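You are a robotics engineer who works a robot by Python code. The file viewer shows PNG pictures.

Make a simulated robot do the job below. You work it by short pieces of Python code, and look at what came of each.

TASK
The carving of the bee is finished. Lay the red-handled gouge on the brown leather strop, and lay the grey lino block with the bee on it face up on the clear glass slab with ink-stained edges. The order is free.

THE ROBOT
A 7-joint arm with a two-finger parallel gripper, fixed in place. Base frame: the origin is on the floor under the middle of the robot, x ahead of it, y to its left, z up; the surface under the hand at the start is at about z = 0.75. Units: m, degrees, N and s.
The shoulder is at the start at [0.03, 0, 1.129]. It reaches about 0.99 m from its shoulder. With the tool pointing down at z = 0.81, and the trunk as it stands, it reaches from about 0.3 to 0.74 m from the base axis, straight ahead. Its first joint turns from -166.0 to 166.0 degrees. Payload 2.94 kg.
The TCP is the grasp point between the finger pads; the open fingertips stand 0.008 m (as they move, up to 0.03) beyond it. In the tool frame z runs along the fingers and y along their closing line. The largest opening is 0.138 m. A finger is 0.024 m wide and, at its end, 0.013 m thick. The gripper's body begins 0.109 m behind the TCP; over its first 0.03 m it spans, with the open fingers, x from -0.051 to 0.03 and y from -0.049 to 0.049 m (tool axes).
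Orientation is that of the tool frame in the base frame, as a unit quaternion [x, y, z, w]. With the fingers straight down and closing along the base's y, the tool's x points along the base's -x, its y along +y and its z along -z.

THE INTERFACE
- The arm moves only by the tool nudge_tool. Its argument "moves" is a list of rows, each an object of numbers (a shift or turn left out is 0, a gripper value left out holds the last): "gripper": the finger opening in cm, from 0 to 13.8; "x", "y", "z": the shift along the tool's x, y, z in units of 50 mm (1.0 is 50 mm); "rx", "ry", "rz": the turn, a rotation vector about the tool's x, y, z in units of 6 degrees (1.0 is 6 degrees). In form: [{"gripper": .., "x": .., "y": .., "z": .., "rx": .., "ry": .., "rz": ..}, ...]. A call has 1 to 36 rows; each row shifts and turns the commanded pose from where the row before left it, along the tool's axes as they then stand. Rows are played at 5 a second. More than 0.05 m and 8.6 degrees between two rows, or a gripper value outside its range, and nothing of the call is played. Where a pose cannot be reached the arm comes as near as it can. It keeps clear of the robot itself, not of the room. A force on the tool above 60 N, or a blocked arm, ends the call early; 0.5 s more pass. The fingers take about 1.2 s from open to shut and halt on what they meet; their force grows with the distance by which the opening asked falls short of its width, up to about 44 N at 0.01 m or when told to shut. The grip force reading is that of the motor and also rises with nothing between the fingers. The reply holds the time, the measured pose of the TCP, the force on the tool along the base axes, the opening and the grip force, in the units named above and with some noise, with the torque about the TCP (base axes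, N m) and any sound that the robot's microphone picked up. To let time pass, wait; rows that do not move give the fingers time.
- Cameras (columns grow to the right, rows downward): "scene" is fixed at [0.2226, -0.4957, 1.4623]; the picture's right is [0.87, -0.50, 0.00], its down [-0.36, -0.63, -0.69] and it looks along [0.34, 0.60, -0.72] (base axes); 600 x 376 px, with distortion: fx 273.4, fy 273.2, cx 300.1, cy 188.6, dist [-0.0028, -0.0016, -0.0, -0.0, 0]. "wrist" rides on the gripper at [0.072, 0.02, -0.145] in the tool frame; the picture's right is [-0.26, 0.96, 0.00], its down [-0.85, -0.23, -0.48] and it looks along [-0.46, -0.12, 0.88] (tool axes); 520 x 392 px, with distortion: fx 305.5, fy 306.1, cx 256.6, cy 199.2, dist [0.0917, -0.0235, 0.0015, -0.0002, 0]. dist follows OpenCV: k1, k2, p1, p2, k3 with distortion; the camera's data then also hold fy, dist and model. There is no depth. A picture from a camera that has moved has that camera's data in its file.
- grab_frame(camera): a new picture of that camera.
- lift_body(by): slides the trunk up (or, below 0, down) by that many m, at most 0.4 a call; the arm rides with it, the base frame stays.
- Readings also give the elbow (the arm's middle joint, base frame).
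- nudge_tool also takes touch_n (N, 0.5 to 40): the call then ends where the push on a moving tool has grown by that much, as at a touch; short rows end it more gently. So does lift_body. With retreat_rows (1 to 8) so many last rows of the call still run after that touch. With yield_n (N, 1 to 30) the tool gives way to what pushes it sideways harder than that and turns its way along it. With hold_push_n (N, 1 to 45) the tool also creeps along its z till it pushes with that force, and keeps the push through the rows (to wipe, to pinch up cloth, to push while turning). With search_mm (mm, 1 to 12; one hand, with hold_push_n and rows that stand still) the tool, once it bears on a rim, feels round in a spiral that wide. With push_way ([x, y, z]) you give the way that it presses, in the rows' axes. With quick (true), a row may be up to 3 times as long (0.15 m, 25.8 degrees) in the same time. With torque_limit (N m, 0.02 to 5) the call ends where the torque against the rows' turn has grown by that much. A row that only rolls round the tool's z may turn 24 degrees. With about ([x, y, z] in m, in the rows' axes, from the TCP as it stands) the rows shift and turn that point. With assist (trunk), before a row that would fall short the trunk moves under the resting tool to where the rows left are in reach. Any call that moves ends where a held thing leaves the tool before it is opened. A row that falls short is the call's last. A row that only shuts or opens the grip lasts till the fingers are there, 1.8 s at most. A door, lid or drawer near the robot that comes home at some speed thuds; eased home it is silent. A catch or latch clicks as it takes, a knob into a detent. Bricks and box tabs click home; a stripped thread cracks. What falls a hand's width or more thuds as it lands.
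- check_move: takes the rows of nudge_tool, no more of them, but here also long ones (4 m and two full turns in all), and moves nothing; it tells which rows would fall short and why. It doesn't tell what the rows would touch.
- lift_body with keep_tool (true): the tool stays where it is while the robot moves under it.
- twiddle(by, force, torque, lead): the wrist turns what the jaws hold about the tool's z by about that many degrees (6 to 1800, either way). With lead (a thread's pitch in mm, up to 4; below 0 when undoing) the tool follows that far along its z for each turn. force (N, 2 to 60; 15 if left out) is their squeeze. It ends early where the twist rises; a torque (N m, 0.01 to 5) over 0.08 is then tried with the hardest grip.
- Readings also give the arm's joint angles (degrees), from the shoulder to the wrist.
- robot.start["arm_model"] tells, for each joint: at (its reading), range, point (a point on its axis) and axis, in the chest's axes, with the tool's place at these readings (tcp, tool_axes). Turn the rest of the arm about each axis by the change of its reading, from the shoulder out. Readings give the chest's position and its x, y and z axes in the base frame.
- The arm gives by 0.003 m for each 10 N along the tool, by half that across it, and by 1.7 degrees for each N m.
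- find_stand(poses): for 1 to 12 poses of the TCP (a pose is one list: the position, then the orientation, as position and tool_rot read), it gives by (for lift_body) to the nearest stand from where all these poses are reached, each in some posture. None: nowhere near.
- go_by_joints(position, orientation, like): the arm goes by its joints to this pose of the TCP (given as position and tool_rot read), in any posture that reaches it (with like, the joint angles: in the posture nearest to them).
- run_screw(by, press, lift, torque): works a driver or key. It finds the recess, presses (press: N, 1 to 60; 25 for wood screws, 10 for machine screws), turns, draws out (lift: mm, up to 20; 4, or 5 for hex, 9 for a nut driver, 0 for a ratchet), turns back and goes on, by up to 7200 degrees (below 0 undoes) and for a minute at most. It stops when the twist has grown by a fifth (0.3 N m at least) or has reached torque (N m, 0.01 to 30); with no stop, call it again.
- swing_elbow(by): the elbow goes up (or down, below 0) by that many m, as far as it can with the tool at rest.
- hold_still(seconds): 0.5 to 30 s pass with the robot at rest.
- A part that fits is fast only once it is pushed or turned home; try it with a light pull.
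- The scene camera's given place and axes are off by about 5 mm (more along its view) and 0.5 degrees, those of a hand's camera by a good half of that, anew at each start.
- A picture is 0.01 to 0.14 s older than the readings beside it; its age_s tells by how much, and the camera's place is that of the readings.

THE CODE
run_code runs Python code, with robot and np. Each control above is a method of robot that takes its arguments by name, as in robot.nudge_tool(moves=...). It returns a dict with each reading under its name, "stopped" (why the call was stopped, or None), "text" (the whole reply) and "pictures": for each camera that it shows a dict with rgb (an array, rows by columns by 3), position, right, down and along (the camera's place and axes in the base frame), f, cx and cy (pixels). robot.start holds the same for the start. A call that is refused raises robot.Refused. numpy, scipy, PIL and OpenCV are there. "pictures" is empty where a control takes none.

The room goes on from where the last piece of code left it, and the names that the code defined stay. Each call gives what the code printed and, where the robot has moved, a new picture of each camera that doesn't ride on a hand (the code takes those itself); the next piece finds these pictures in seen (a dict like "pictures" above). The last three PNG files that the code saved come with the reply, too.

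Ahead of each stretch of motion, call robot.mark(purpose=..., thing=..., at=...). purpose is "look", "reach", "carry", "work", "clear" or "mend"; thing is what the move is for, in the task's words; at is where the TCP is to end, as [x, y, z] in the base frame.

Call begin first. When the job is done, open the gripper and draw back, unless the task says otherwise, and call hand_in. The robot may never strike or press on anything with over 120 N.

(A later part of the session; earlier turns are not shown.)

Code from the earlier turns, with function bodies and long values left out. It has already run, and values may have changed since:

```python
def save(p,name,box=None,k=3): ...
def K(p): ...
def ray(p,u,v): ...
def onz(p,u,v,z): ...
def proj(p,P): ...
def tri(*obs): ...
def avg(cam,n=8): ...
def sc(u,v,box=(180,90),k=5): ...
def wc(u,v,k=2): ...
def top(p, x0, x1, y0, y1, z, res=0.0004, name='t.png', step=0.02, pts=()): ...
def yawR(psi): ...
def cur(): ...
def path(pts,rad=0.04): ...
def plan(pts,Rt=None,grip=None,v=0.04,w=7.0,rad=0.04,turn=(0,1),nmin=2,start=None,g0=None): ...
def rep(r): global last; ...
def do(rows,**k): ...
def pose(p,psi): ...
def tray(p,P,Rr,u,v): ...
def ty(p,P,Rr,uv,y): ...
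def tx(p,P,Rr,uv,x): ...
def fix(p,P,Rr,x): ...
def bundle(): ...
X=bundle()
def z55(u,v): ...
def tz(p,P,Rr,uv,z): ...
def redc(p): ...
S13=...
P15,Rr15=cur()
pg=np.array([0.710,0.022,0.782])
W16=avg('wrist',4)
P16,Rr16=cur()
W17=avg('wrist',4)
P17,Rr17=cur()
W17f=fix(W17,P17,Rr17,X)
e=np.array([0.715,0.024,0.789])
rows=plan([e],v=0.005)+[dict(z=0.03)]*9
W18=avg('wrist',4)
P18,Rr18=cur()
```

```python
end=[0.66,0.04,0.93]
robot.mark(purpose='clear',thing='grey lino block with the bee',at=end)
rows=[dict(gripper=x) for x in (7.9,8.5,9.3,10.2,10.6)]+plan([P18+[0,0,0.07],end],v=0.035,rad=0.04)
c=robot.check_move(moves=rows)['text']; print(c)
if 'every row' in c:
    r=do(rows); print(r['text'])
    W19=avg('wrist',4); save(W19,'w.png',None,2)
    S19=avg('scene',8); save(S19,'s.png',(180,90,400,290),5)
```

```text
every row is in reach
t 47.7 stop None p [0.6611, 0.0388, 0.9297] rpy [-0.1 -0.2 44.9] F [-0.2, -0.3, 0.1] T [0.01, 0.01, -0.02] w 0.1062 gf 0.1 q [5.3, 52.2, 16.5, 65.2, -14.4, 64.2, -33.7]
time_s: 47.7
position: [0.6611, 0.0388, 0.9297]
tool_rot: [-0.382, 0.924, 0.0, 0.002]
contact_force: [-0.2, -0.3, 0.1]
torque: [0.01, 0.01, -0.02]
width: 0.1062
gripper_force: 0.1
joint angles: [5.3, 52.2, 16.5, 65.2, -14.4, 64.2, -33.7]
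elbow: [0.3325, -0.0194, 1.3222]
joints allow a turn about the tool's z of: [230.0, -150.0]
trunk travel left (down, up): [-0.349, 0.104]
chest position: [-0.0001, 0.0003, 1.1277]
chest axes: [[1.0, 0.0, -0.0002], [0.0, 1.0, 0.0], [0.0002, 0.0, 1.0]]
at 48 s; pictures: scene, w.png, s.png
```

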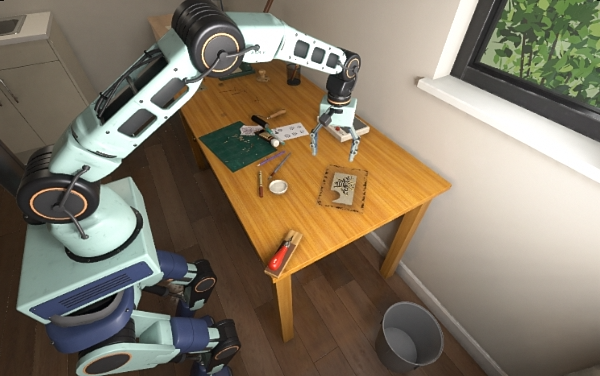

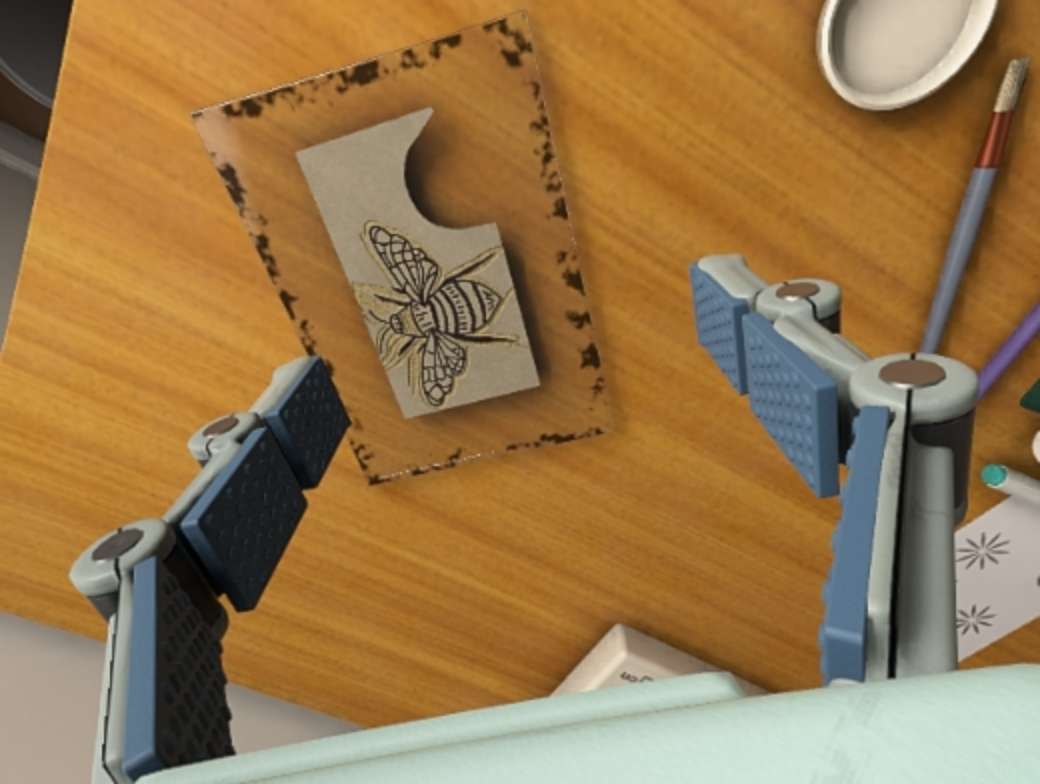

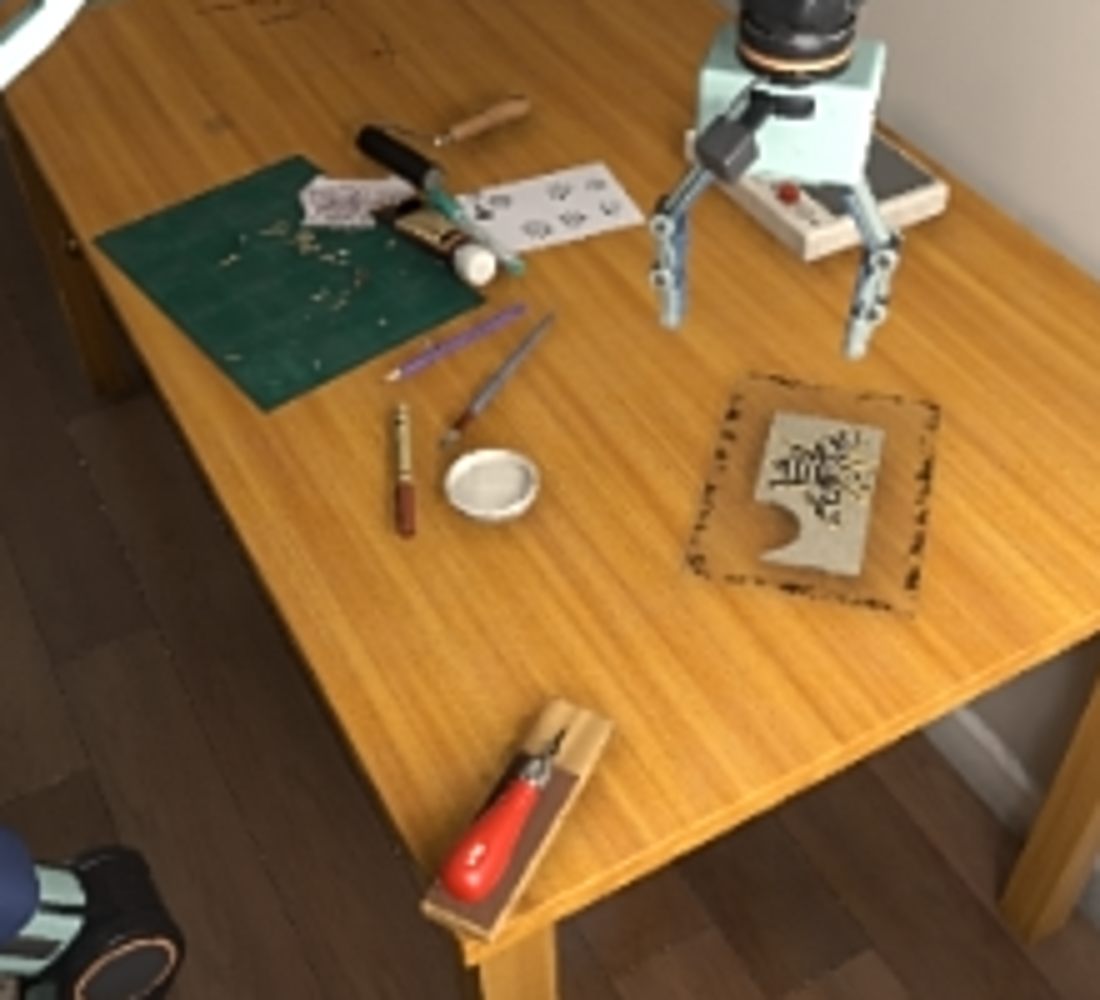

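```python
def rc(p):
    im=p['rgb'][230:280,260:305].astype(float); m=(im[...,0]>2.2*im[...,1])&(im[...,0]>150); return np.argwhere(m).mean(0),m.sum()
print(rc(S13),rc(S19))
```

```text
(array([28.5888, 17.9949]), np.int64(197)) (array([28.6513, 17.9692]), np.int64(195))
at 48 s; pictures: none, as the robot has not moved
```

Request:
hand_in()

```text
Handed in.
```

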